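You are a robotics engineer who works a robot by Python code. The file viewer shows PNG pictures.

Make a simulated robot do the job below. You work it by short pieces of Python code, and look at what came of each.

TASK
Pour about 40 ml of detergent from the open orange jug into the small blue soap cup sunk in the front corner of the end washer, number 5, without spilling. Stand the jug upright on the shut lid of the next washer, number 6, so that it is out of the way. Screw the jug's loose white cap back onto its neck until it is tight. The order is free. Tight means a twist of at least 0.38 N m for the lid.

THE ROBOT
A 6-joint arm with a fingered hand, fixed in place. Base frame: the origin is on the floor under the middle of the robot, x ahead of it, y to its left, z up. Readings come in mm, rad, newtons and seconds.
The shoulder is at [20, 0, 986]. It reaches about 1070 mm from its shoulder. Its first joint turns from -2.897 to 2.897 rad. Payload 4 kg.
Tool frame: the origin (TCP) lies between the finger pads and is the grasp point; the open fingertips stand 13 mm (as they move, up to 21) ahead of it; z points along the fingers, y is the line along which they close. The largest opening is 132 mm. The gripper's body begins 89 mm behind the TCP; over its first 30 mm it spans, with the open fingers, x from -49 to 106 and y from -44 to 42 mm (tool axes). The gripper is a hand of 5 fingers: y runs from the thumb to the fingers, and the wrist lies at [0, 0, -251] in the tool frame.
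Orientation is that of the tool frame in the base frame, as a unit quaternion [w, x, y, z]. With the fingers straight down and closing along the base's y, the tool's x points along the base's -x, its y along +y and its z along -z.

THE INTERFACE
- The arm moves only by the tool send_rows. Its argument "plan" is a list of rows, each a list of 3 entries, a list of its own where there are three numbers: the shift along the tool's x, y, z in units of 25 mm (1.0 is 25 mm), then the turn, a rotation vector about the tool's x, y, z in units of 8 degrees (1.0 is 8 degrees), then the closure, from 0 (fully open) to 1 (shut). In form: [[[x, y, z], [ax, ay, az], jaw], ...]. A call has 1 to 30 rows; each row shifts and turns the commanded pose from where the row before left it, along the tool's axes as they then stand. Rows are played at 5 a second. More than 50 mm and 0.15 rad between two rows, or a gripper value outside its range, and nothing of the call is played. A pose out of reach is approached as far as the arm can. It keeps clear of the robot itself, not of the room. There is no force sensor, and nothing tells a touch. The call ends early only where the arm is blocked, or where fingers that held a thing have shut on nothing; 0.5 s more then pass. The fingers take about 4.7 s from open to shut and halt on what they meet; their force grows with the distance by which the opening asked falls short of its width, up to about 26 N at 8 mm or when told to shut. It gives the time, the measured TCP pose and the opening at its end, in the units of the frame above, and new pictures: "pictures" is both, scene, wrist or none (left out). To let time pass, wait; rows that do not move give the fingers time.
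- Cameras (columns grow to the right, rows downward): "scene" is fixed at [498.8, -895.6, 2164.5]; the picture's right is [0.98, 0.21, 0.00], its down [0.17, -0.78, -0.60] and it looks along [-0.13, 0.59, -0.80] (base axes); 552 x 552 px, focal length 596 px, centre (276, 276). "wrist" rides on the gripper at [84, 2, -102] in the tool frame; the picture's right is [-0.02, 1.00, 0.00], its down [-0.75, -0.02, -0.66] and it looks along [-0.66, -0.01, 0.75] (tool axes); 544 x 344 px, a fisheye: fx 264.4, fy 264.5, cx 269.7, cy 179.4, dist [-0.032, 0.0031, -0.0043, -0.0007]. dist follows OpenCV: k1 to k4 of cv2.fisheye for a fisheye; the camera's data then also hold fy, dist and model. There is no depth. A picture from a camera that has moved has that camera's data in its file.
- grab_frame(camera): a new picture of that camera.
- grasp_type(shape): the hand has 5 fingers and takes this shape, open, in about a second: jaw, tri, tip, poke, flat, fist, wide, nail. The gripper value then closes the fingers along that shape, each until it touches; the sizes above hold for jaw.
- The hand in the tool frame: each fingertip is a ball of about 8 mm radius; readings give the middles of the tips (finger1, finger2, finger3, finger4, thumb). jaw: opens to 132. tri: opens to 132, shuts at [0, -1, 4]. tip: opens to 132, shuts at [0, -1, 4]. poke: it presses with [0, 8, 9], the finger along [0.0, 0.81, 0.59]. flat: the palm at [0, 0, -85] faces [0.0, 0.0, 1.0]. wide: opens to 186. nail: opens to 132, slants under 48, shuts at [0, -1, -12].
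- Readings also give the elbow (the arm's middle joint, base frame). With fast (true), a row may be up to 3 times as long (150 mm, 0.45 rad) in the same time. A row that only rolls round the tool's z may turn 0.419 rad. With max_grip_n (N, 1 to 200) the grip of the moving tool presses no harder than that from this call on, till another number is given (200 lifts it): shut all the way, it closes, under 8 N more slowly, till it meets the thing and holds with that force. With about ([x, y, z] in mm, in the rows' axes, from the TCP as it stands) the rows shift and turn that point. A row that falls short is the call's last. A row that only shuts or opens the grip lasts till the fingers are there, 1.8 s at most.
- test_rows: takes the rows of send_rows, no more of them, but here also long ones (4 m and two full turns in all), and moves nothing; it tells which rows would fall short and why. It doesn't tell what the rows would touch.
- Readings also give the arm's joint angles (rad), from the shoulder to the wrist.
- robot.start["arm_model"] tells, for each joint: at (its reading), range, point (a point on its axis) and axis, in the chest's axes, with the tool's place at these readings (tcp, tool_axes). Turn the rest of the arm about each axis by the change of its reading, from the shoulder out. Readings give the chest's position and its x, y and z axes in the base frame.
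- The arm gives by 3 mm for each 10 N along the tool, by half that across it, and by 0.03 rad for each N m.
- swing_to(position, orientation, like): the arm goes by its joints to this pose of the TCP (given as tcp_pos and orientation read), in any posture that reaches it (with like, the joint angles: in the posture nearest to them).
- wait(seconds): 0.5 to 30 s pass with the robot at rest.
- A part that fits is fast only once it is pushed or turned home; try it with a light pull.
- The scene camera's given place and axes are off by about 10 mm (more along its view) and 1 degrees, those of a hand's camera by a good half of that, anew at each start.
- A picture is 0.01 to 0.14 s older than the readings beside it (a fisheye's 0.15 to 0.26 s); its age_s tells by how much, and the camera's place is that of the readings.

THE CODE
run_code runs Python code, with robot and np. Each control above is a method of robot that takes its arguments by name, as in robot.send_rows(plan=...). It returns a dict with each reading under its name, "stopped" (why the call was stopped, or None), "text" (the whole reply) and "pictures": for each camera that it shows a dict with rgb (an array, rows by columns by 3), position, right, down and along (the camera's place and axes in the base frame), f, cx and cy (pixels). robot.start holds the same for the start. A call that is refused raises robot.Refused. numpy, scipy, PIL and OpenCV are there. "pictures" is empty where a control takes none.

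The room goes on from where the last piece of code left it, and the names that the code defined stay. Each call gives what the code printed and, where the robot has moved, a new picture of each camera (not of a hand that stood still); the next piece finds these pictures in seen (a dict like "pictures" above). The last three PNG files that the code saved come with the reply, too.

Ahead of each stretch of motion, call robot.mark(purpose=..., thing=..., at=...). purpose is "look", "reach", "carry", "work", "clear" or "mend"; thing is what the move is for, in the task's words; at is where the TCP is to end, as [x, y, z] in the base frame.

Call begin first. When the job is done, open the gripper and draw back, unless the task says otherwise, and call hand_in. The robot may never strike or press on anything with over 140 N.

Request:
begin()

```text
The code runs in /workdir/runs/start0.
clock: 0.0
tcp_pos: [377.4, -1.6, 1331.1]
orientation: [0.0, 0.0, 1.0, -0.001]
grip_width: 131.9
shape: jaw
fingertips: [[34.9, 74.8, 4.6], [12.1, 74.3, 5.5], [-11.9, 74.4, 4.7], [-35.4, 74.5, 4.5], [0.0, -75.8, 2.6]]
joint angles: [0.005, -0.028, 0.0, 1.309, -0.002, 1.861, -1.574]
elbow: [45.0, 2.4, 1442.1]
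chest position: [0.1, -0.3, 985.3]
chest axes: [[1.0, 0.0, 0.0], [0.0, 1.0, 0.0], [0.0, 0.0, 1.0]]
at 0 s; pictures: scene, wrist
```

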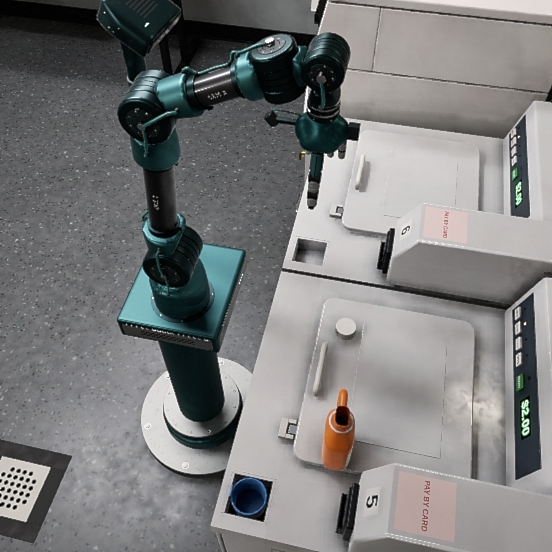

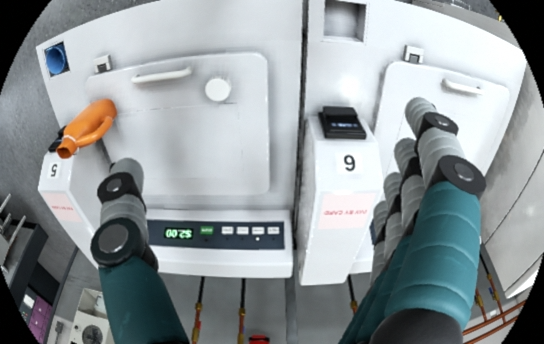

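```python
import json, os
from PIL import Image
s=robot.start
for k,v in s.items():
    if k=='pictures':
        for c,p in v.items():
            print(c,{kk:vv for kk,vv in p.items() if kk!='rgb'})
    else: print(k,v)
print(os.listdir('.'))
def crop(p,box,sc,name):
    im=Image.fromarray(np.asarray(p['rgb']).astype(np.uint8)).crop(box)
    im=im.resize((im.width*sc,im.height*sc),Image.BICUBIC); im.save(name)
crop(s['pictures']['scene'],(200,290,440,552),4,'a.png')
crop(s['pictures']['wrist'],(20,20,280,230),4,'b.png')
```

```text
stopped None
text clock: 0.0
tcp_pos: [377.4, -1.6, 1331.1]
orientation: [0.0, 0.0, 1.0, -0.001]
grip_width: 131.9
shape: jaw
fingertips: [[34.9, 74.8, 4.6], [12.1, 74.3, 5.5], [-11.9, 74.4, 4.7], [-35.4, 74.5, 4.5], [0.0, -75.8, 2.6]]
joint angles: [0.005, -0.028, 0.0, 1.309, -0.002, 1.861, -1.574]
elbow: [45.0, 2.4, 1442.1]
chest position: [0.1, -0.3, 985.3]
chest axes: [[1.0, 0.0, 0.0], [0.0, 1.0, 0.0], [0.0, 0.0, 1.0]]
clock 0.0
tcp_pos [377.4, -1.6, 1331.1]
orientation [0.0, 0.0, 1.0, -0.001]
grip_width 131.9
shape jaw
fingertips [[34.9, 74.8, 4.6], [12.1, 74.3, 5.5], [-11.9, 74.4, 4.7], [-35.4, 74.5, 4.5], [0.0, -75.8, 2.6]]
joint angles [0.005, -0.028, 0.0, 1.309, -0.002, 1.861, -1.574]
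elbow [45.0, 2.4, 1442.1]
chest position [0.1, -0.3, 985.3]
chest axes [[1.0, 0.0, 0.0], [0.0, 1.0, 0.0], [0.0, 0.0, 1.0]]
scene {'position': array([ 498.8, -895.6, 2164.5]), 'right': array([0.978 , 0.2088, 0.    ]), 'down': array([ 0.1664, -0.7793, -0.6042]), 'along': array([-0.1262,  0.5909, -0.7968]), 'f': 596.2, 'cx': 276.0, 'cy': 276.0, 'age_s': 0.033}
wrist {'position': array([2.9400e+02, 2.0000e-01, 1.4336e+03]), 'right': array([1.940e-02, 9.998e-01, 1.000e-04]), 'down': array([ 0.7521, -0.0146,  0.6588]), 'along': array([ 0.6588, -0.0126, -0.7523]), 'f': 264.4, 'cx': 269.7, 'cy': 179.4, 'fy': 264.5, 'dist': array([-0.032 ,  0.0031, -0.0043, -0.0007]), 'model': 'fisheye', 'age_s': 0.167}
arm_model {'at': [0.00524, -0.02793, 0.0, 1.30847, -0.0014, 1.86035, -1.57464], 'range': [[-2.86234, 2.86234], [-1.46608, 2.05949], [0.0, 0.0], [0.03491, 2.56563], [-1.46608, 1.46608], [-2.00713, 2.00713], [-3.00197, 3.00197]], 'point': [[20.0, 0.0, -176.1], [20.0, 0.0, 0.0], [16.2, 0.0, 136.4], [47.7, -0.1, 455.7], [297.9, -1.4, 572.5], [378.5, -1.7, 596.5], [378.5, -1.8, 526.5]], 'axis': [[0.0, 0.0, -1.0], [0.0052, 1.0, 0.0], [0.0, 0.0, 0.0], [0.0052, 1.0, 0.0], [0.2861, -0.0015, -0.9582], [0.0039, 1.0, -0.0004], [0.0006, -0.0004, -1.0]], 'slides': [False, False, False, False, False, False, False], 'tcp': [378.6, -1.8, 345.2], 'tool_axes': [[-1.0, 0.0001, -0.0006], [0.0001, 1.0, -0.0004], [0.0006, -0.0004, -1.0]]}
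['now.json', '.link', '.new', '.mark', '.shown', 'printed.txt', 'pics']
at 0 s; pictures: a.png, b.png
```

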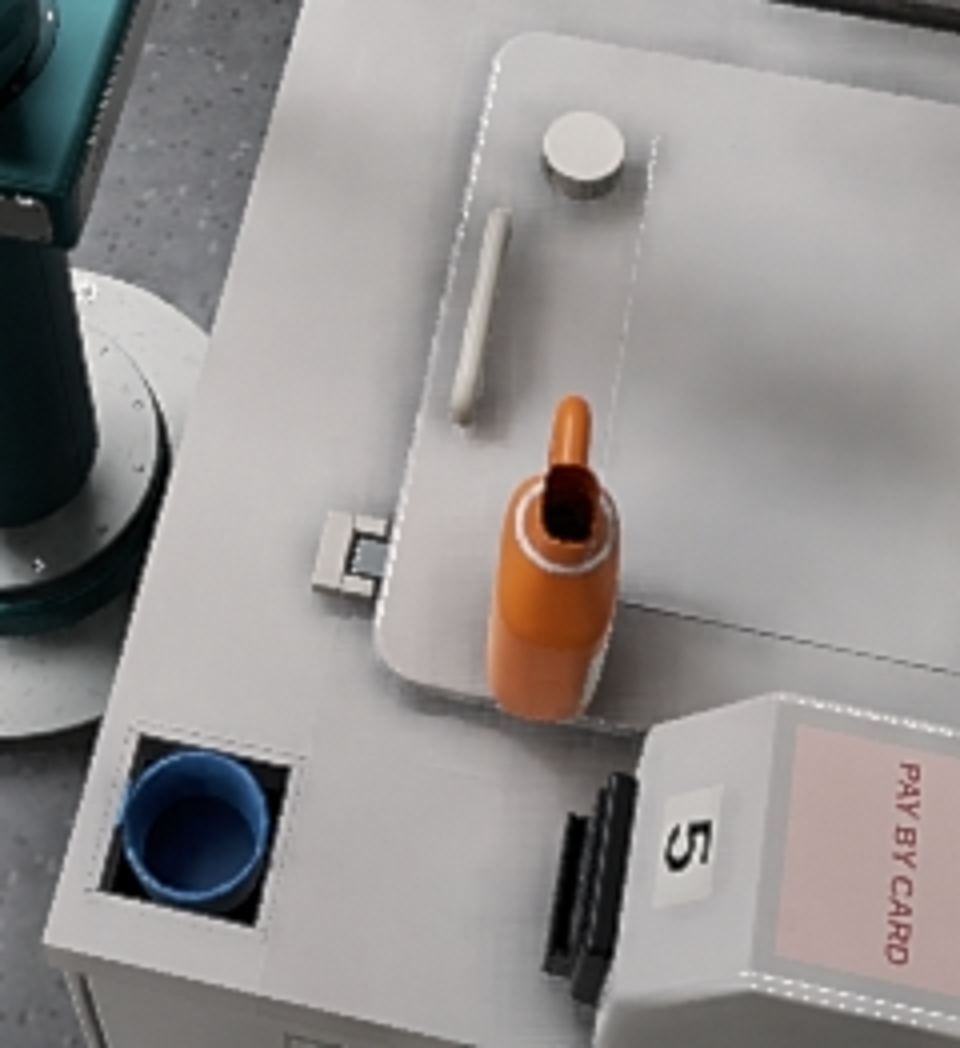

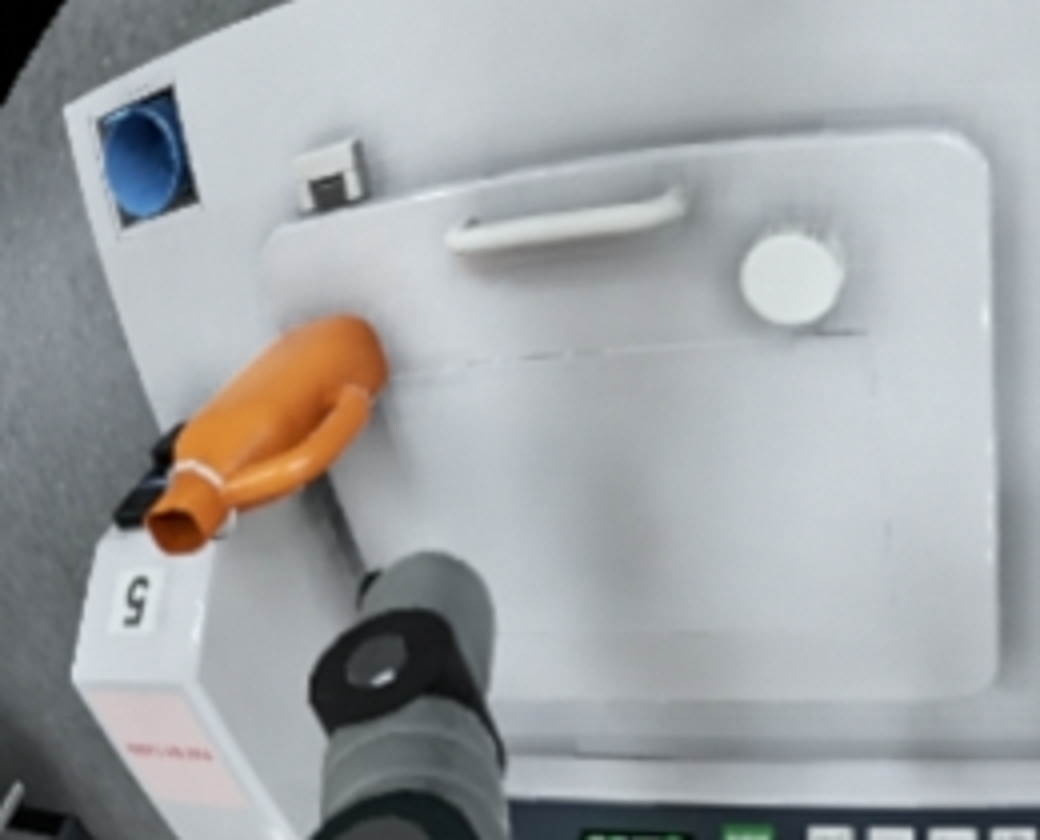

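```python
import cv2
from scipy.spatial.transform import Rotation as Rot
def pic(cam):
    r=robot.grab_frame(camera=cam)
    return r['pictures'][cam]
def avg(cam,n=8):
    ps=[pic(cam) for i in range(n)]
    p=dict(ps[-1]); p['rgb']=np.mean([q['rgb'].astype(float) for q in ps],0)
    return p
def ray(p,uv):
    u,v=uv
    if p.get('model')=='fisheye':
        x=(u-p['cx'])/p['f']; y=(v-p['cy'])/p['fy']; td=np.hypot(x,y); th=td; k=p['dist']
        for i in range(20):
            th=td/(1+k[0]*th**2+k[1]*th**4+k[2]*th**6+k[3]*th**8)
        d=np.array([np.sin(th)*x/max(td,1e-9),np.sin(th)*y/max(td,1e-9),np.cos(th)])
    else:
        d=np.array([(u-p['cx'])/p['f'],(v-p['cy'])/p['f'],1]); d/=np.linalg.norm(d)
    return np.array(p['position'],float), d[0]*np.array(p['right'])+d[1]*np.array(p['down'])+d[2]*np.array(p['along'])
def proj(p,X):
    X=np.atleast_2d(np.array(X,float))-p['position']
    x=X@p['right'];y=X@p['down'];z=X@p['along']
    if p.get('model')=='fisheye':
        r=np.hypot(x,y); th=np.arctan2(r,z); k=p['dist']
        td=th*(1+k[0]*th**2+k[1]*th**4+k[2]*th**6+k[3]*th**8)
        return np.c_[p['cx']+p['f']*td*x/r,p['cy']+p['fy']*td*y/r]
    return np.c_[p['cx']+p['f']*x/z,p['cy']+p['f']*y/z]
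def onz(p,uv,z):
    o,d=ray(p,uv); return o+d*(z-o[2])/d[2]
def tri(*obs):
    A=np.zeros((3,3));b=np.zeros(3);rs=[ray(p,uv) for p,uv in obs]
    for o,d in rs:
        M=np.eye(3)-np.outer(d,d);A+=M;b+=M@o
    X=np.linalg.solve(A,b)
    return X,[round(float(np.linalg.norm(np.cross(X-o,d))),1) for o,d in rs]
from PIL import ImageDraw
def crop(p,box,sc,name,grid=10,pts=None,gamma=1.0,lines=None):
    a=np.asarray(p['rgb']).astype(float); a=255*(a/255)**gamma
    im=Image.fromarray(np.clip(a,0,255).astype(np.uint8)).crop(box)
    im=im.resize((im.width*sc,im.height*sc),Image.BICUBIC)
    d=ImageDraw.Draw(im)
    T=lambda u,v:((u-box[0]+.5)*sc,(v-box[1]+.5)*sc)
    if grid:
        for u in range((box[0]//grid+1)*grid,box[2],grid):
            x=T(u,0)[0]; d.line([(x,0),(x,8)],fill=(255,0,0)); d.text((x-8,9),str(u),fill=(255,0,0))
            for v in range((box[1]//grid+1)*grid,box[3],grid):
                y=T(u,v)[1]; d.rectangle([x-.5,y-.5,x+.5,y+.5],fill=(255,0,0))
        for v in range((box[1]//grid+1)*grid,box[3],grid):
            y=T(0,v)[1]; d.line([(0,y),(8,y)],fill=(255,0,0)); d.text((10,y-5),str(v),fill=(255,0,0))
    if pts is not None:
        for u,v in proj(p,pts):
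            x,y=T(u,v); d.ellipse([x-1.5,y-1.5,x+1.5,y+1.5],fill=(0,255,0))
    if lines is not None:
        for L in lines:
            d.line([T(u,v) for u,v in proj(p,L)],fill=(0,255,0))
    im.save(name)
np.set_printoptions(precision=3,suppress=True,linewidth=150)
S0=avg('scene',12);W0=avg('wrist',12)
crop(S0,(305,380,375,480),10,'a.png')
crop(W0,(35,85,135,175),10,'b.png')
crop(S0,(205,460,290,540),10,'c.png')
```

```text
at 0 s; pictures: a.png, b.png, c.png
```

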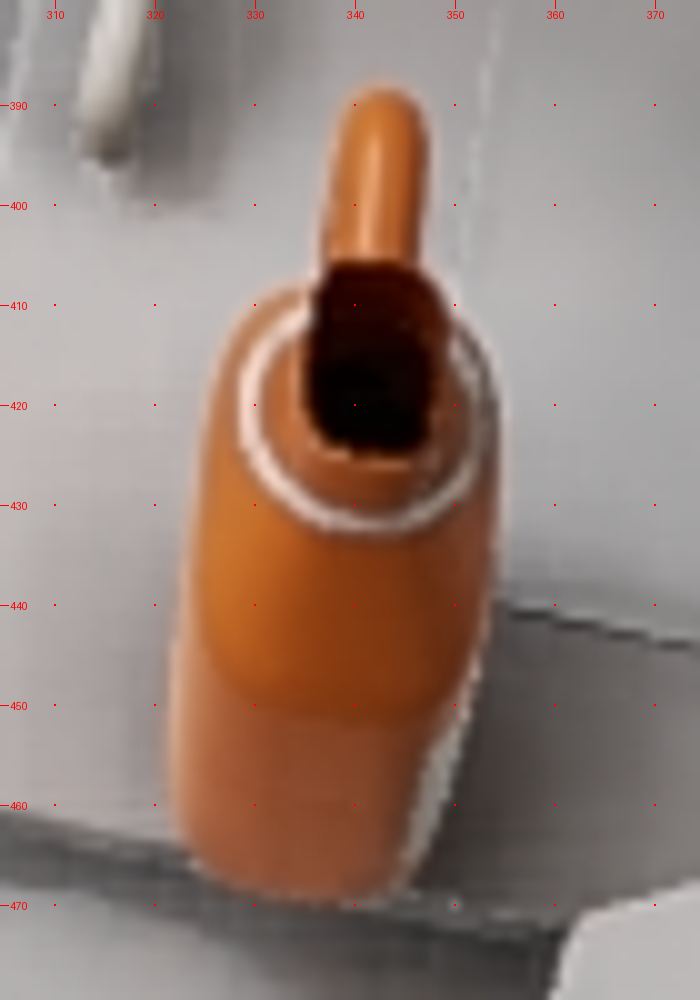

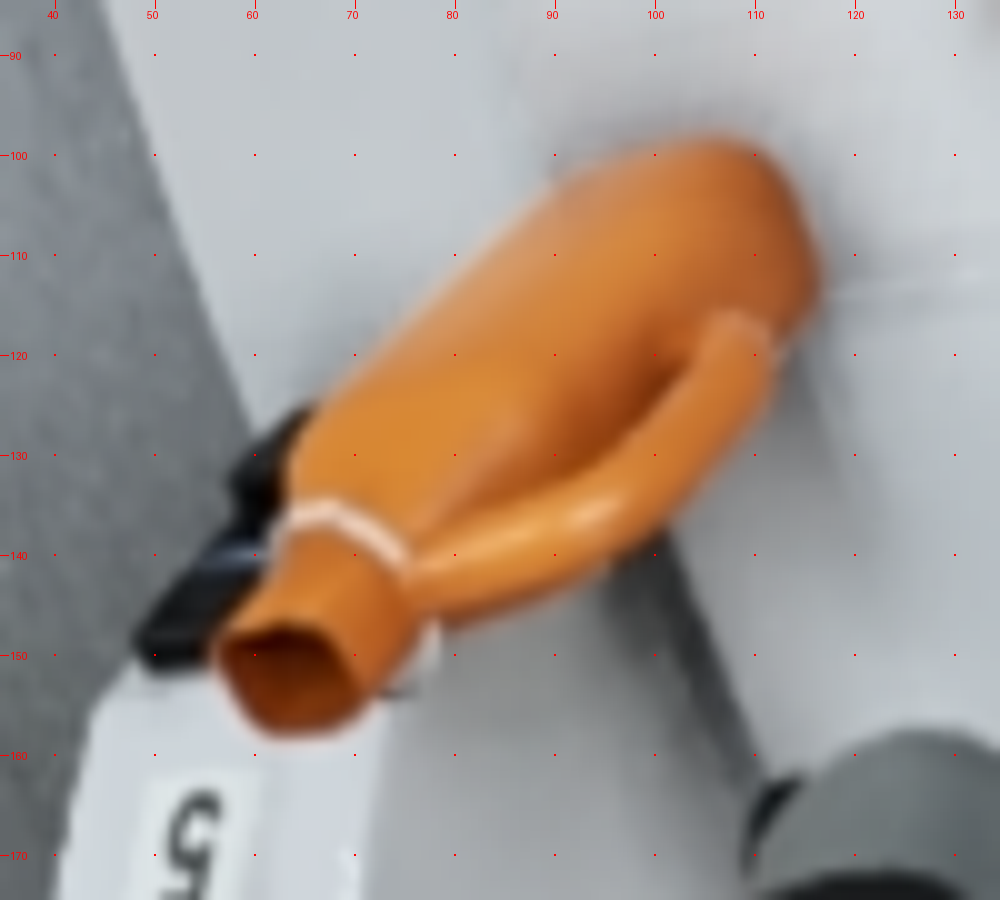

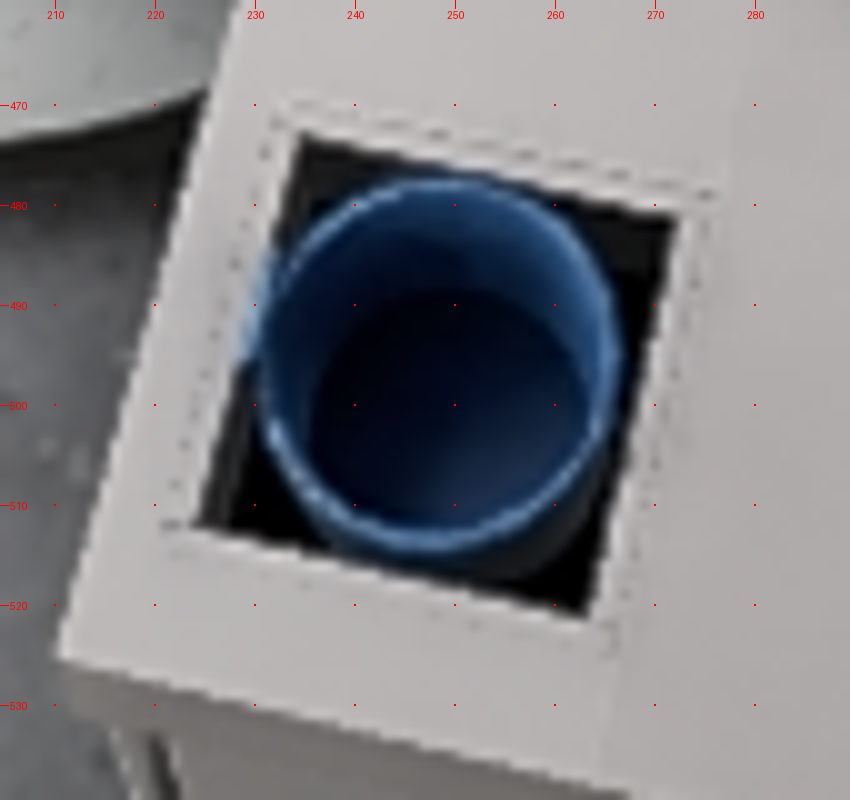

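```python
crop(W0,(25,25,125,95),10,'a.png')
crop(W0,(295,0,535,190),5,'b.png')
crop(S0,(270,110,520,310),5,'c.png')
```

```text
at 0 s; pictures: a.png, b.png, c.png
```

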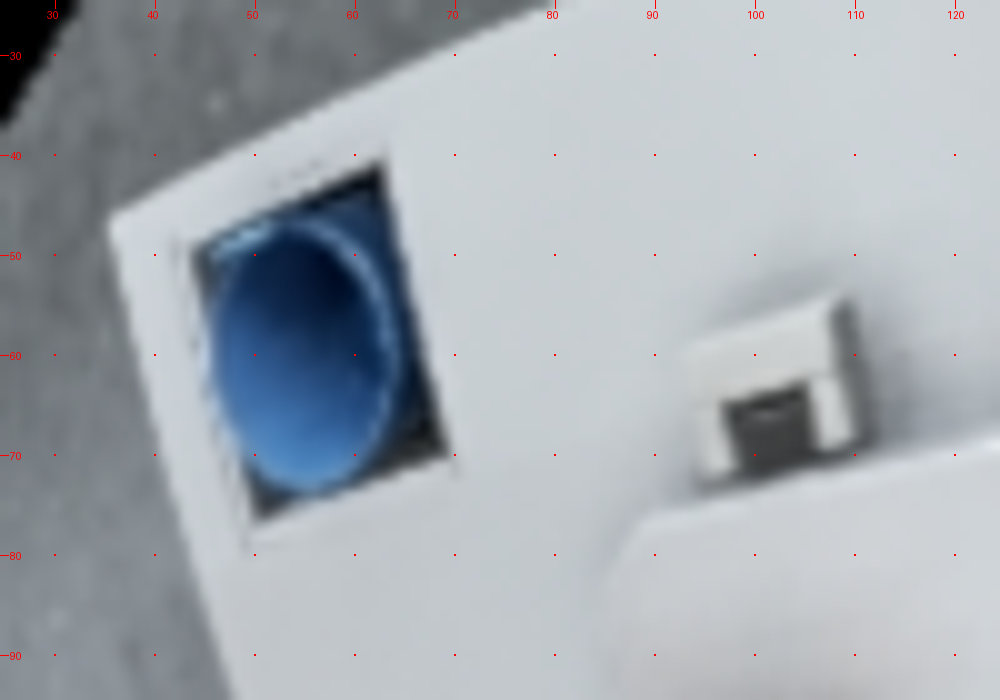

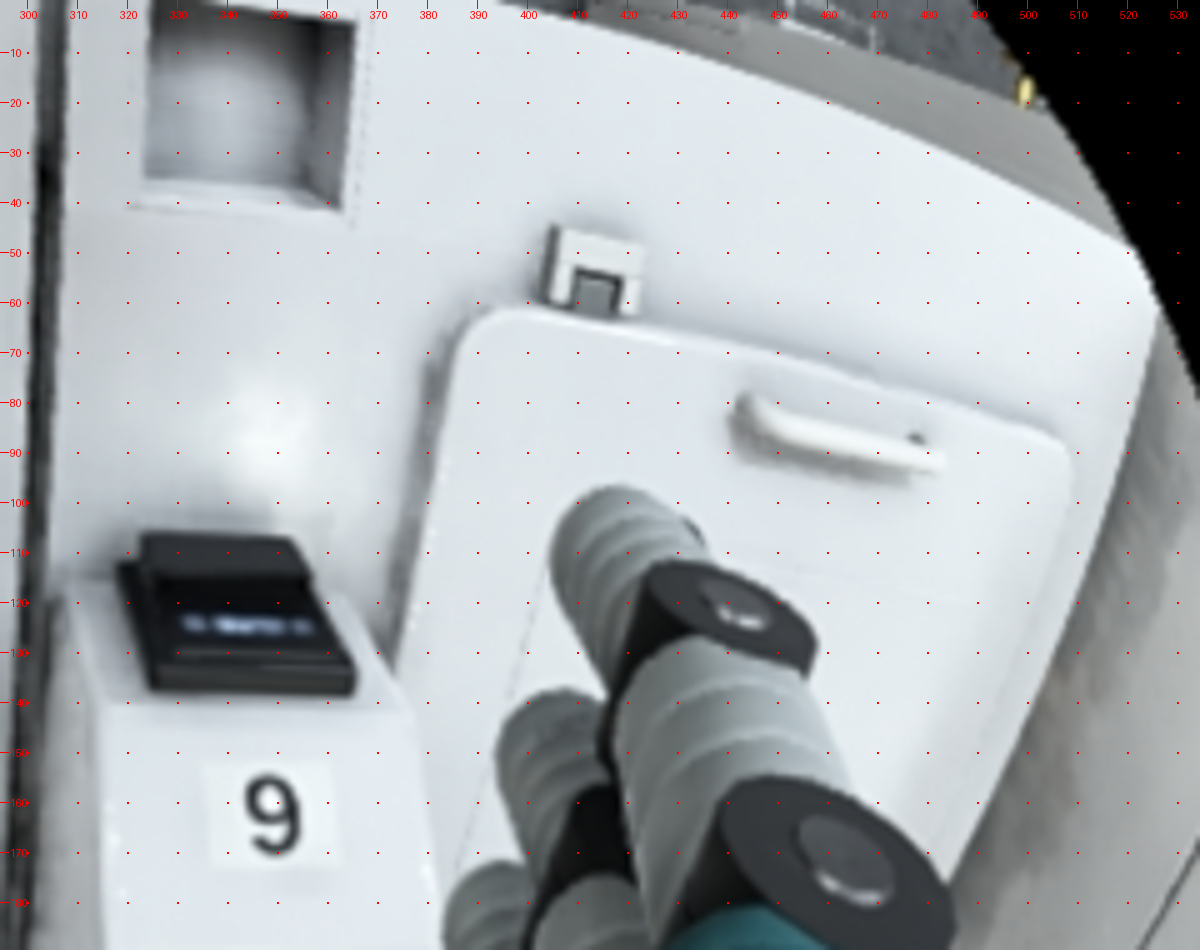

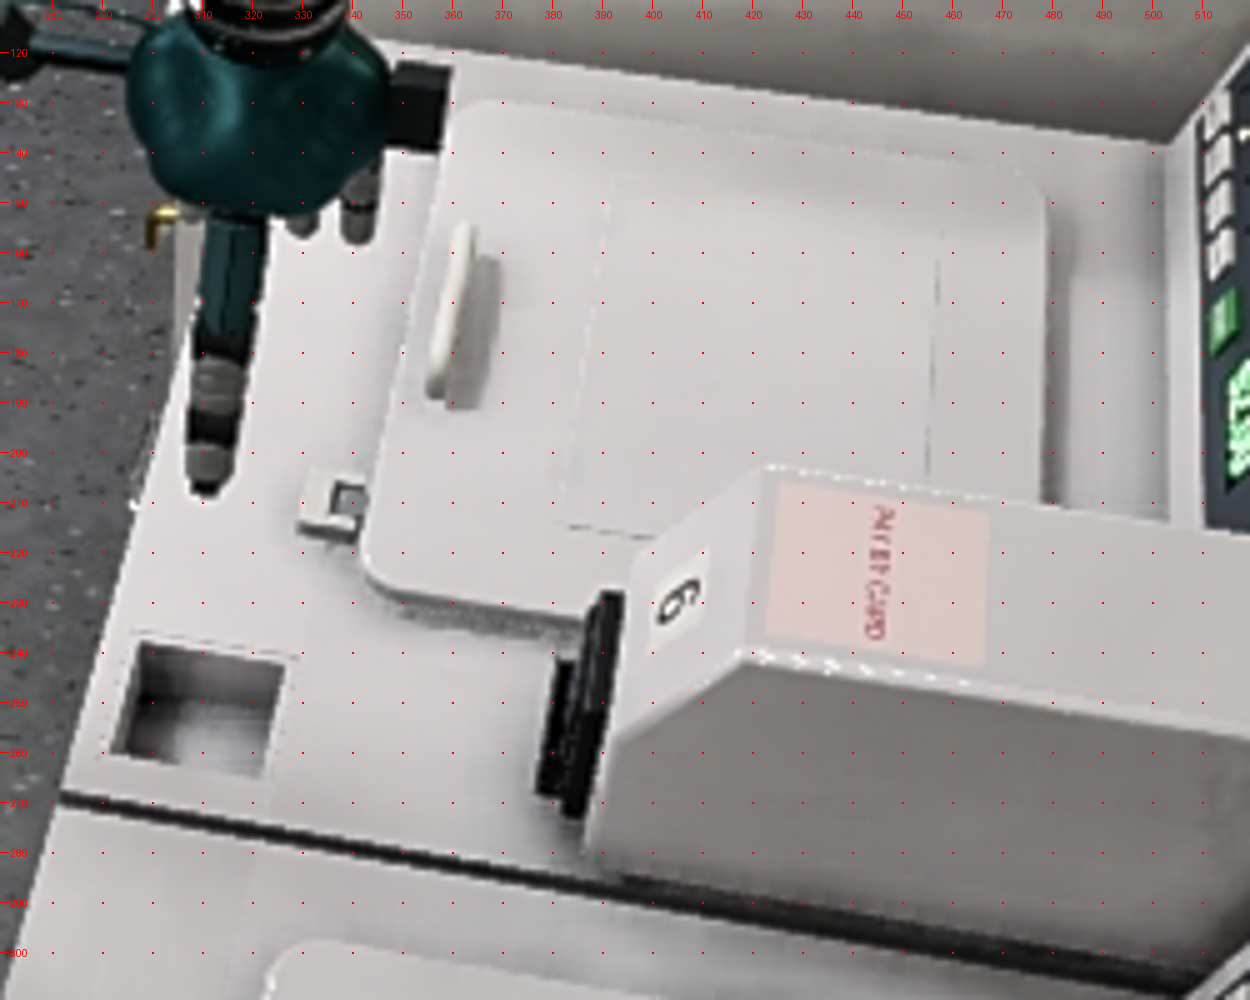

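```python
crop(W0,(120,45,280,125),7,'a.png')
crop(S0,(270,290,380,450),7,'b.png')
crop(S0,(250,20,380,220),5,'c.png',gamma=.7)
```

```text
at 0 s; pictures: a.png, b.png, c.png
```

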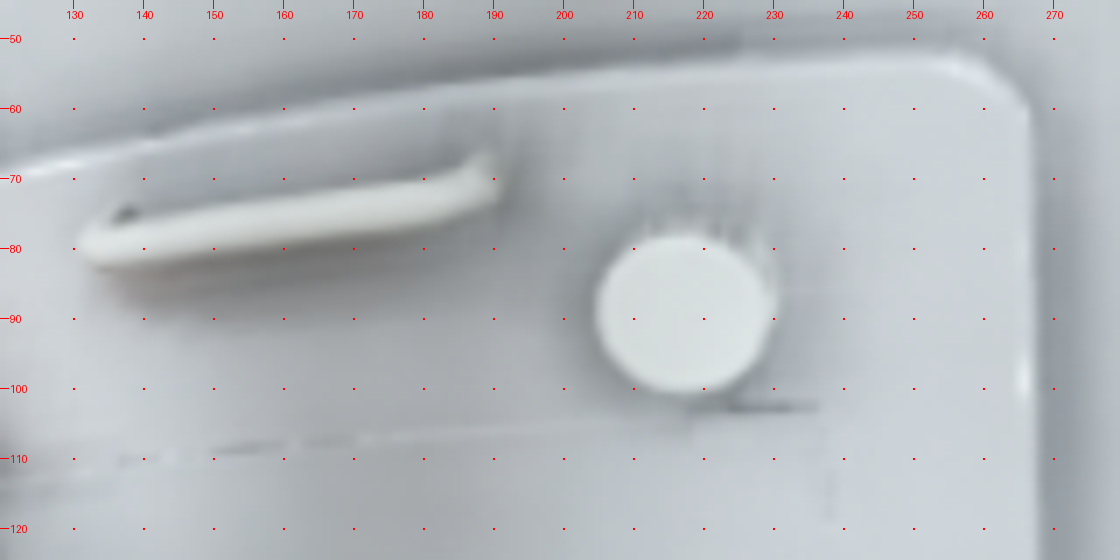

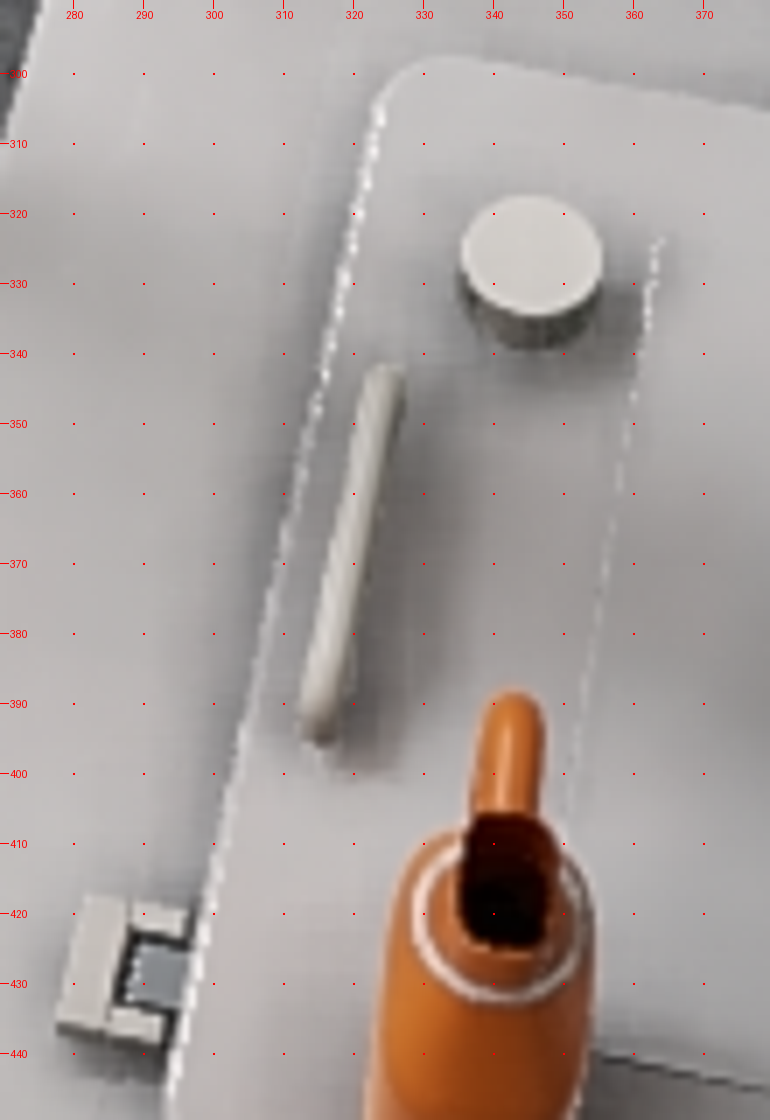

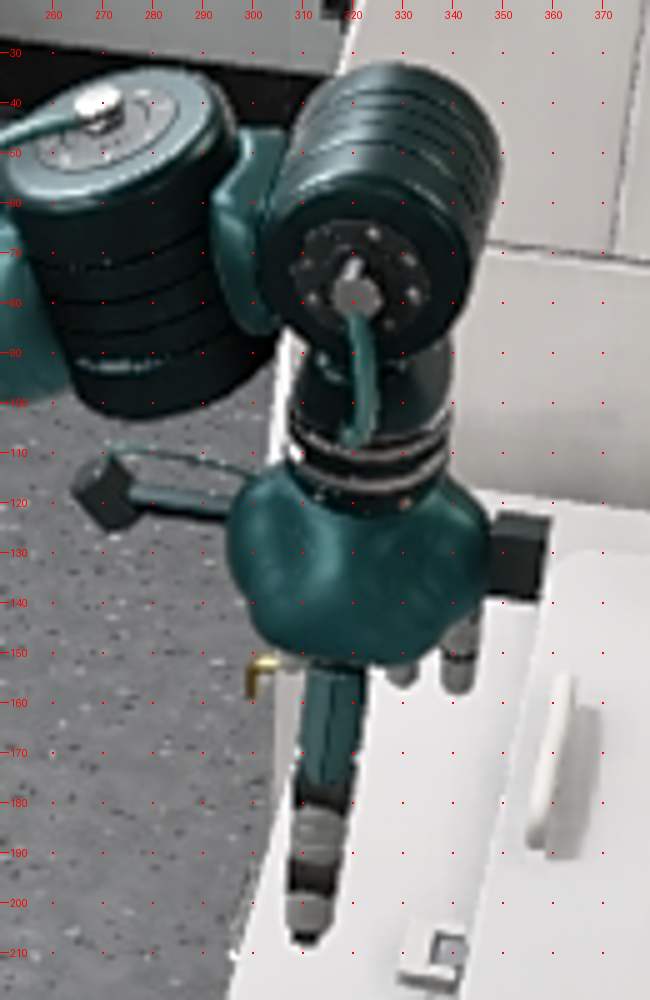

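```python
L={
'rec_xm_yp':((234.3,472.3),(62.8,40.2)),
'rec_xp_yp':((272.5,481),(69.5,70.3)),
'rec_xp_ym':((263.3,521.5),(50,77)),
'rec_xm_ym':((223.5,512.2),(43.5,49.3)),
'corner5':((210,525.3),(35.3,46.2)),
'cap':((345.3,326),(217,89.3)),
'latch5':((281.7,417.3),(107.5,54.3)),
'latch5b':((277.5,435.3),(92.5,59.3)),
'rec6_xm_yp':((297.6,237.8),(366,3.5)),
'rec6_xp_yp':((326.6,242.6),(363,41.5)),
'six':((405,229.8),(349,162.5)),
'five':((372,501.5),(54,169.5)),
'latch6':((329,214.3),(406.3,44.7)),
'ring':((341.3,420.3),(69.5,144.5)),
}
for k,(a,b) in L.items(): print(k,*tri((S0,a),(W0,b)))
def Rq(q): return Rot.from_quat([q[1],q[2],q[3],q[0]]).as_matrix()
R=Rq(s['orientation']);T=np.array(s['tcp_pos'])
tips=T+np.array(s['fingertips'])@R.T
print(proj(S0,tips),proj(W0,tips),proj(S0,W0['position']))
```

```text
rec_xm_yp [ 311.677 -493.272  908.788] [10.8, 10.8]
rec_xp_yp [ 395.507 -495.098  908.305] [10.0, 10.0]
rec_xp_ym [ 394.304 -578.285  908.52 ] [10.3, 10.3]
rec_xm_ym [ 310.798 -576.567  908.191] [10.5, 10.5]
corner5 [ 290.643 -607.071  910.371] [11.0, 11.0]
cap [ 493.238 -105.997  940.066] [8.6, 8.6]
latch5 [ 385.065 -356.019  916.739] [11.2, 11.2]
latch5b [ 385.421 -400.034  920.212] [10.6, 10.6]
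rec6_xm_yp [315.441 202.776 875.072] [11.6, 11.6]
rec6_xp_yp [402.248 205.739 869.245] [8.9, 8.9]
six [ 607.006  153.342 1031.689] [2.5, 2.5]
five [ 593.516 -541.1   1052.127] [8.0, 8.0]
latch6 [393.017 317.143 866.915] [8.0, 8.0]
ring [ 514.65  -408.623 1076.132] [9.2, 9.2]
[[299.385 146.079]
 [309.952 148.067]
 [321.22  149.331]
 [332.295 150.789]
 [302.672 197.789]] [[418.742 108.297]
 [406.549 144.767]
 [395.919 179.22 ]
 [385.7   206.795]
 [135.236 170.049]] [[269.055 123.713]]
at 0 s; pictures: none, as the robot has not moved
```

```python
def ball(p,X,r=8):
    d=X-p['position'];d/=np.linalg.norm(d);a=np.cross(d,[0.1,0.2,1]);a/=np.linalg.norm(a);b=np.cross(d,a)
    t=np.linspace(0,2*np.pi,40);return X+r*(np.outer(np.cos(t),a)+np.outer(np.sin(t),b))
crop(W0,(95,140,175,220),10,'a.png',lines=[ball(W0,t) for t in tips])
crop(W0,(360,85,460,235),7,'b.png',lines=[ball(W0,t) for t in tips])
crop(S0,(290,135,355,220),12,'c.png',lines=[ball(S0,t) for t in tips],gamma=.7)
```

```text
at 0 s; pictures: a.png, b.png, c.png
```

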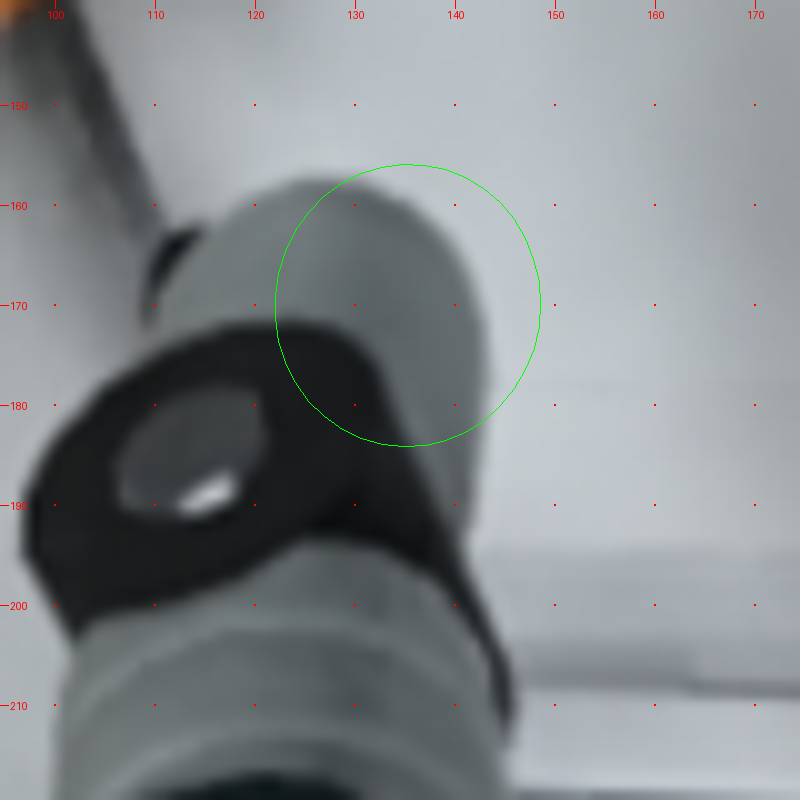

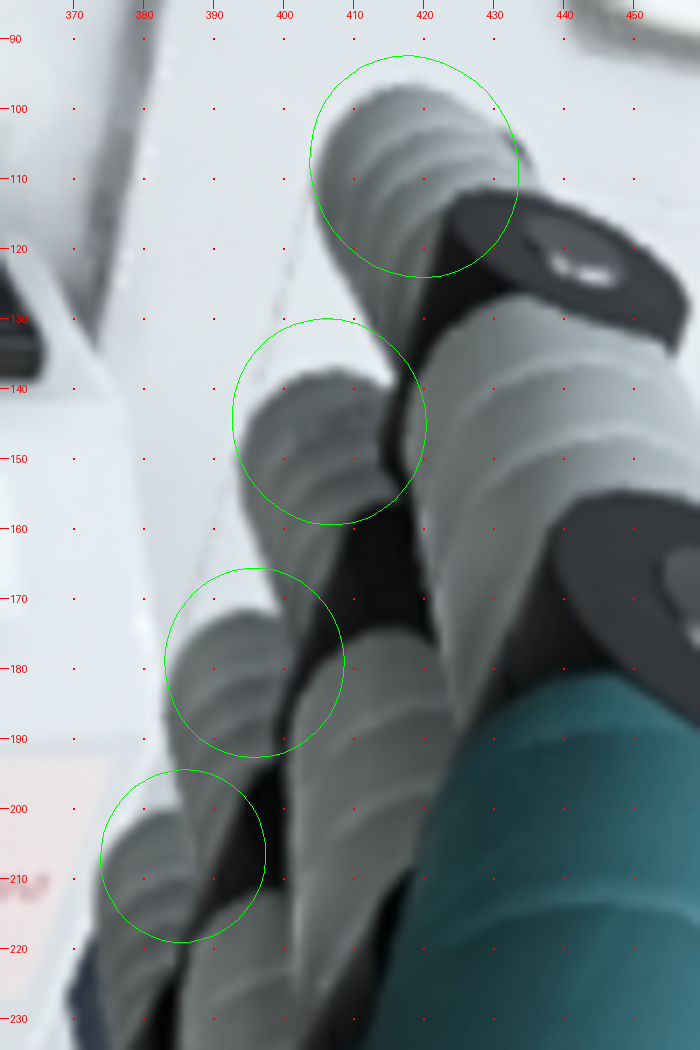

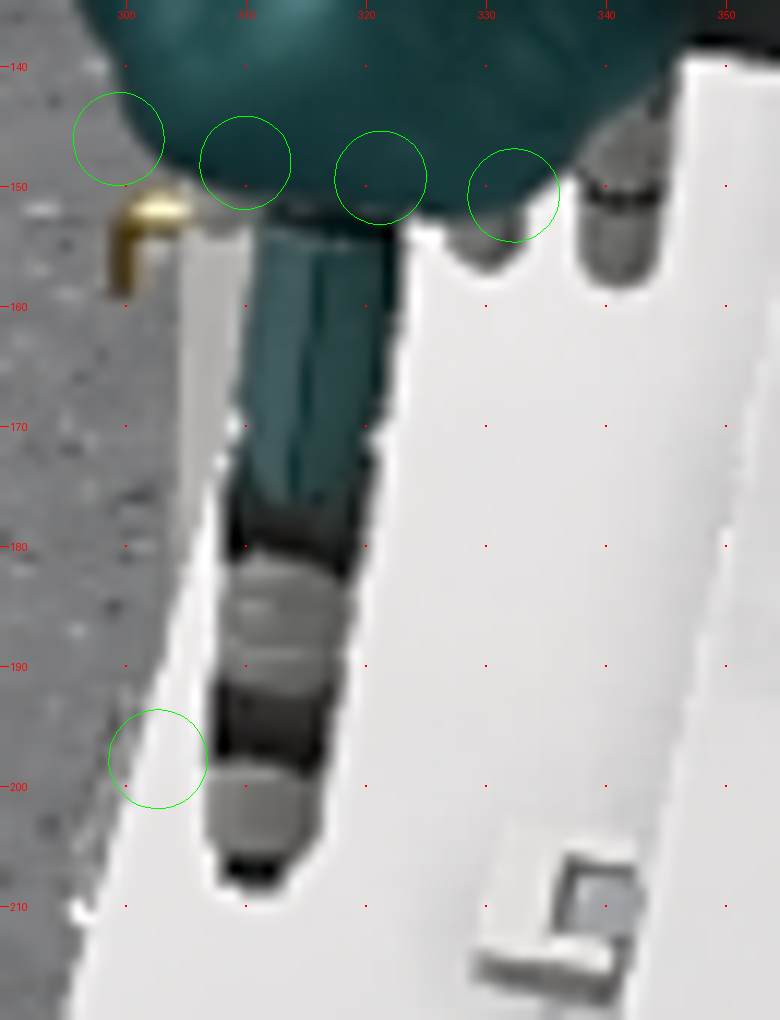

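```python
from scipy.optimize import least_squares
def corr(p,c):
    q=dict(p);A=np.c_[p['right'],p['down'],p['along']]
    q['position']=np.array(p['position'])+A@c[:3]
    B=A@Rot.from_rotvec(c[3:6]).as_matrix()
    q['right'],q['down'],q['along']=B.T
    return q
views={'S':S0,'W0':W0}
obs=[]   # (view,name,uv,sigma)
for k,(a,b) in L.items():
    sg=1.5 if k in('ring','latch6','latch5b') else .6
    obs+=[('S',k,a,sg),('W0',k,b,sg)]
known=[('S',tips[4],(311.3,203.5),1),('S',tips[3],(341,154.8),.7),('S',tips[2],(330,153.3),.7),('S',tips[0],(308,150.3),1.2)]
for t,uv in zip(tips,[(419.5,112.5),(407.3,151.5),(395.7,185),(385,212.3),(127,174)]): known.append(('W0',t,uv,1.3))
planes=[['rec_xm_yp','rec_xp_yp','rec_xp_ym','rec_xm_ym','corner5','rec6_xm_yp','rec6_xp_yp'],['five','six'],['latch5','latch5b','latch6']]
def bundle(verbose=True):
    global cS,cW,P
    names=sorted({o[1] for o in obs})
    x0=np.r_[np.zeros(12),np.concatenate([tri(*[(views[v],uv) for v,n,uv,sg in obs if n==k])[0] for k in names])]
    def res(x):
        V={k:corr(p,x[:6] if k[0]=='S' else x[6:12]) for k,p in views.items()}
        Pt={n:x[12+3*i:15+3*i] for i,n in enumerate(names)}
        r=[(proj(V[v],Pt[n])[0]-uv)/sg for v,n,uv,sg in obs]+[(proj(V[v],X)[0]-uv)/sg for v,X,uv,sg in known]
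        for pl in planes:
            z=np.array([Pt[n][2] for n in pl]); r.append((z-z.mean())/1.0)
        r+=[x[:3]/[7,7,12],x[3:6]/.012,x[6:9]/[4,4,6],x[9:12]/.007]
        return np.concatenate(r)
    o=least_squares(res,x0,x_scale='jac',loss='soft_l1',f_scale=2)
    x=o.x;cS=x[:6];cW=x[6:12];P={n:x[12+3*i:15+3*i] for i,n in enumerate(names)}
    C=np.sqrt(np.diag(np.linalg.inv(o.jac.T@o.jac)))
    if verbose:
        print(o.cost,cS,cW,C[:12])
        for i,n in enumerate(names):print(n,P[n].round(1),C[12+3*i:15+3*i].round(1),[ (ob[0],(o.fun[2*j:2*j+2]*ob[3]).round(1).tolist()) for j,ob in enumerate(obs) if ob[1]==n])
bundle()
def C(p): return corr(p,cW if p.get('model')=='fisheye' else cS)
```

```text
5.027064211029825 [-0.009 -3.54   3.381  0.005 -0.014 -0.001] [ 2.781 -3.326  4.547 -0.002 -0.001 -0.004] [ 5.195  4.467 10.682  0.004  0.004  0.005  0.948  0.758  0.799  0.005  0.005  0.003]
cap [ 478.5 -102.8  955.5] [2.7 2.  5. ] [('S', [0.1, -0.0]), ('W0', [-0.0, -0.0])]
corner5 [ 283.3 -600.8  913. ] [3.7 5.8 5.5] [('S', [-0.0, 0.1]), ('W0', [0.2, -0.0])]
five [ 583.2 -530.9 1055.3] [3.9 4.9 4.2] [('S', [-0.0, -0.0]), ('W0', [-0.1, 0.1])]
latch5 [ 375.3 -349.2  923.8] [3.  3.6 5.2] [('S', [-0.2, -0.1]), ('W0', [0.0, 0.2])]
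latch5b [ 376.1 -393.1  924. ] [3.8 4.7 5.4] [('S', [0.0, 0.4]), ('W0', [0.5, -0.3])]
latch6 [376.7 278.6 923.9] [3.4 5.2 5.4] [('S', [-0.1, 0.4]), ('W0', [0.2, 0.1])]
rec6_xm_yp [304.8 184.3 912.8] [2.4 3.4 5.6] [('S', [-0.1, -0.0]), ('W0', [0.0, 0.1])]
rec6_xp_yp [386.6 184.4 912.8] [2.3 3.5 5.6] [('S', [-0.1, -0.2]), ('W0', [-0.1, 0.1])]
rec_xm_ym [ 303.  -570.1  912.7] [3.6 5.6 5.5] [('S', [0.1, -0.1]), ('W0', [-0.3, -0.0])]
rec_xm_yp [ 303.4 -487.   912.9] [3.4 4.8 5.5] [('S', [0.1, 0.0]), ('W0', [-0.0, -0.1])]
rec_xp_ym [ 386.  -570.6  912.8] [3.7 5.5 5.5] [('S', [-0.0, -0.0]), ('W0', [-0.0, 0.0])]
rec_xp_yp [ 386.5 -487.6  913. ] [3.4 4.8 5.5] [('S', [0.2, 0.1]), ('W0', [0.0, -0.2])]
ring [ 504.1 -399.2 1079.5] [3.6 4.5 5. ] [('S', [-0.4, 0.1]), ('W0', [0.3, 0.4])]
six [ 582.7  142.5 1055.5] [2.9 2.8 4.1] [('S', [0.0, 0.2]), ('W0', [0.1, -0.0])]
at 0 s; pictures: none, as the robot has not moved
```

```python
S=C(S0);W=C(W0)
print('cup rim',[onz(S,uv,915).round(1) for uv in [(230.5,497),(266,495),(249,477.7),(247,514)]])
print('cup',tri((S,(248.2,495.8)),(W,(54.7,60.3))))
print('cap',[onz(S,uv,955.5).round(1) for uv in [(335.2,326),(355.6,326),(345.3,317.3),(345.3,334.7)]],[onz(W,uv,955.5).round(1) for uv in [(204.7,89),(229.7,89),(217,78),(217,100.8)]])
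for z in (925,930,935): print(z,onz(S,(345.3,339.5),z))
print('neck top',tri((S,(342,412)),(W,(63.5,152.6))))
print('ring',[onz(S,uv,1080).round(1) for uv in [(328.3,420),(354,421),(341,433)]])
print('handle',tri((S,(342.7,392)),(W,(96,136))))
print('lid corner',tri((S,(326.8,299.5)),(W,(263,55.5))), tri((S,(295.5,457.5)),(W,(86.5,80))))
for z in (930,):
    print([onz(S,uv,z).round(1) for uv in [(322,462),(326,468),(334,469.7),(343,468.5),(346,465)]])
    print([onz(W,uv,z).round(1) for uv in [(92,102),(100,99),(107,98),(112,101),(115.5,107),(116.7,113),(115,117)]])
print([onz(S,uv,1100).round(1) for uv in [(422,203),(418,240),(394,464),(386,535)]])
print(tri((S,(418,240)),(W,(317,191))))
crop(S0,(305,380,375,480),10,'a.png',gamma=.5)
crop(W0,(35,85,135,175),10,'b.png',gamma=.7)
```

```text
cup rim [array([ 309.1, -538.7,  915. ]), array([ 379.5, -519.1,  915. ]), array([ 336.6, -492. ,  915. ]), array([ 350.6, -564.1,  915. ])]
cup (array([ 345.183, -529.059,  917.591]), [0.8, 0.8])
cap [array([ 454.7, -107.9,  955.5]), array([502.4, -97.6, 955.5]), array([474.6, -78.1, 955.5]), array([ 482. , -127. ,  955.5])] [array([ 476.2, -127. ,  955.5]), array([479.6, -77.9, 955.5]), array([ 455.1, -100.3,  955.5]), array([ 503.4, -105.5,  955.5])]
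925 [ 483.572 -121.198  925.   ]
930 [ 483.63  -124.304  930.   ]
935 [ 483.687 -127.41   935.   ]
neck top (array([ 502.963, -395.03 , 1107.969]), [0.4, 0.4])
ring [array([ 480.2, -403.8, 1080. ]), array([ 528.9, -395.3, 1080. ]), array([ 508.2, -424.6, 1080. ])]
handle (array([ 499.209, -330.934, 1064.677]), [0.9, 0.9])
lid corner (array([421.195, -14.026, 926.028]), [1.1, 1.1]) (array([ 423.298, -431.265,  921.792]), [0.3, 0.3])
[array([ 480.4, -431.9,  930. ]), array([ 490.8, -442.7,  930. ]), array([ 507.7, -442.6,  930. ]), array([ 525.6, -436.1,  930. ]), array([ 530.6, -427.4,  930. ])]
[array([ 479.8, -427.4,  930. ]), array([ 476.3, -399.3,  930. ]), array([ 477.2, -377.3,  930. ]), array([ 487.1, -365.2,  930. ]), array([ 503.8, -360.2,  930. ]), array([ 519.8, -362.1,  930. ]), array([ 529.7, -370.9,  930. ])]
[array([ 612.2,  199.4, 1100. ]), array([ 611.8,   75.8, 1100. ]), array([ 610.4, -470.9, 1100. ]), array([ 609.5, -595.3, 1100. ])]
(array([ 612.517,   78.907, 1097.511]), [0.8, 0.8])
at 0 s; pictures: a.png, b.png
```

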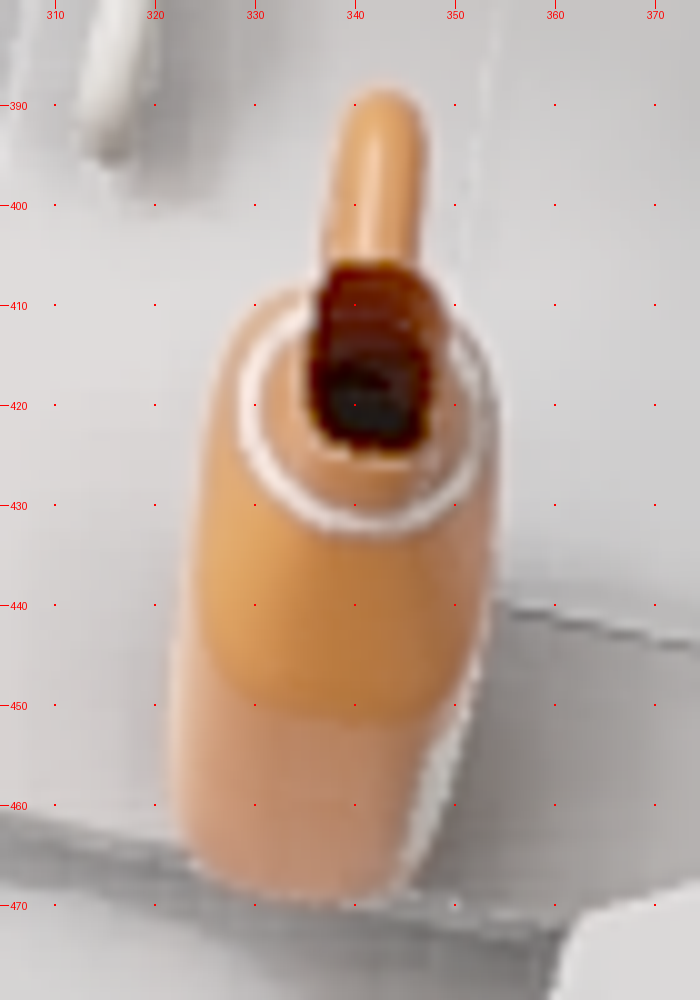

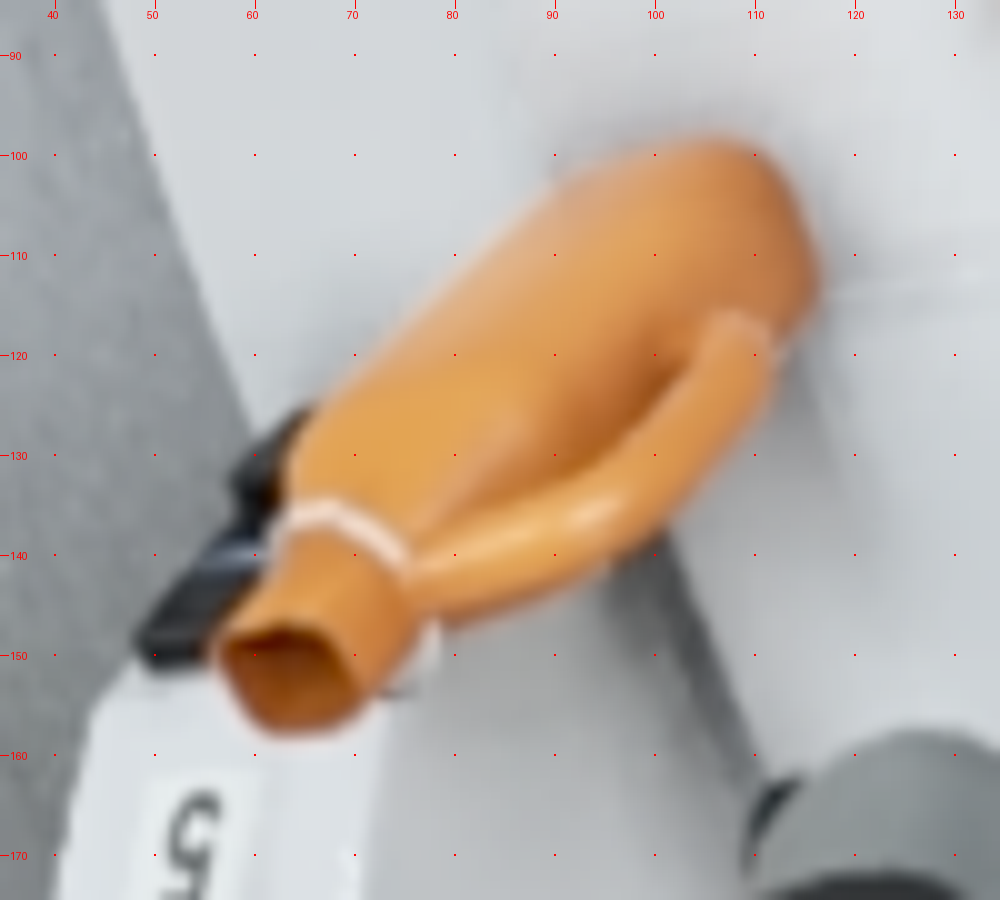

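```python
am=s['arm_model'];AT=np.array(am['at']);RG=np.array(am['range']);CH=np.array([0,0,985.8])
def fk(q,allp=False):
    Rr=np.eye(3);t=np.zeros(3);ps=[]
    for i in range(7):
        a=np.array(am['axis'][i]);p=np.array(am['point'][i]);ps.append(Rr@p+t+CH)
        if np.linalg.norm(a)<.5: continue
        Ri=Rot.from_rotvec(a/np.linalg.norm(a)*(q[i]-AT[i])).as_matrix()
        t=t+Rr@(p-Ri@p);Rr=Rr@Ri
    o=(Rr@np.array(am['tcp'])+t+CH,Rr@np.array(am['tool_axes']).T)
    return o+(np.array(ps),) if allp else o
IDX=[0,1,3,4,5,6]
def ik(p,Rm,q0):
    def f(x):
        q=np.zeros(7);q[IDX]=x;a,b=fk(q);return np.r_[a-p,200*Rot.from_matrix(b@Rm.T).as_rotvec()]
    o=least_squares(f,np.clip(np.array(q0)[IDX],RG[IDX,0]+1e-4,RG[IDX,1]-1e-4),bounds=(RG[IDX,0],RG[IDX,1]))
    q=np.zeros(7);q[IDX]=o.x;return q,np.linalg.norm(o.fun)
rad=np.radians
def Rz(d):return Rot.from_euler('z',d,degrees=True).as_matrix()
def Ry(d):return Rot.from_euler('y',d,degrees=True).as_matrix()
def Rjug(phi,th=0): return Rz(phi-180)@Ry(th)   # jug frame: x to the lip, z up
def Rgrip(al):
    z=np.array([np.cos(rad(al)),0,-np.sin(rad(al))]);y=np.array([0,1.,0]);return np.c_[np.cross(y,z),y,z]
AL=25
J0=np.array([504,-400,926.]);G=np.array([-8,0,80.])
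def tool_from_jug(pj,Rj): return pj+Rj@G,Rj@Rgrip(AL)
q=AT
for nm,(p,Rm) in {'grasp':tool_from_jug(J0,Rjug(94)),'place':tool_from_jug(np.array([570,340,926]),Rjug(195))}.items():
    q,e=ik(p,Rm,AT);print(nm,p,q,e);print(fk(q,1)[2][3:].round())
LIP=np.array([20,0,182.])
for th in (40,60,75,85,92,100):
    Rj=Rjug(121.5,th);p,Rm=tool_from_jug(np.array([342,-524,960])-Rj@LIP,Rj);q,e=ik(p,Rm,q if th>40 else AT);print(th,p,q,round(e,2))
# handle extent behind the TCP
pg,Rg=tool_from_jug(J0,Rjug(94))
for z in (1020,1040,1060): print((onz(S,(342.7,388.2),z)-pg)@Rg)
def ring_pts(a,b,z,n=3,N=60):
    t=np.linspace(0,2*np.pi,N);return np.c_[a*np.sign(np.cos(t))*abs(np.cos(t))**(2/n),b*np.sign(np.sin(t))*abs(np.sin(t))**(2/n),np.full(N,z)]
def jug_lines(pj,Rj): return [l@Rj.T+pj for l in [ring_pts(41,27,0),ring_pts(43,29,8),ring_pts(43,29,105),ring_pts(25,25,154,2),ring_pts(19,13.5,182)]]
crop(S0,(305,380,375,480),10,'a.png',gamma=.7);
crop(S,(305,380,375,480),10,'a.png',gamma=.7,lines=jug_lines(J0,Rjug(94)))
crop(W,(35,85,135,175),10,'b.png',lines=jug_lines(J0,Rjug(94)))
```

```text
grasp [ 503.442 -392.019 1006.   ] [ 0.19   0.568  0.     1.968  1.07   0.049 -0.65 ] 4.349408935475527e-12
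[[ 294.  -53. 1347.]
 [ 479.  -88. 1145.]
 [ 488. -165. 1112.]
 [ 492. -228. 1083.]]
place [ 562.273  337.929 1006.   ] [-0.82   0.402  0.     2.209  0.567 -0.466 -1.035] 5.392949234558598e-13
[[ 167.  157. 1389.]
 [ 285.  284. 1173.]
 [ 342.  279. 1112.]
 [ 404.  295. 1083.]]
40 [ 296.536 -449.809  899.862] [ 1.019  0.338  0.     2.211  0.001  0.156 -1.569] 0.0
60 [ 288.53  -436.745  933.249] [ 1.02   0.366  0.     1.948  0.     0.74  -1.569] 0.0
75 [ 286.735 -433.815  960.646] [ 1.02   0.453  0.     1.718 -0.001  1.144 -1.569] 0.0
85 [ 287.633 -435.281  979.004] [ 1.02   0.534  0.     1.553 -0.002  1.403 -1.568] 0.0
92 [ 289.248 -437.917  991.543] [ 1.021  0.6    0.     1.431 -0.01   1.581 -1.561] 0.0
100 [ 292.055 -442.498 1005.287] [ 1.019  0.684  0.     1.285  0.004  1.783 -1.574] 0.0
[ 26.319   0.104 -89.567]
[  3.837  -0.605 -88.679]
[-18.645  -1.314 -87.79 ]
at 0 s; pictures: a.png, b.png
```

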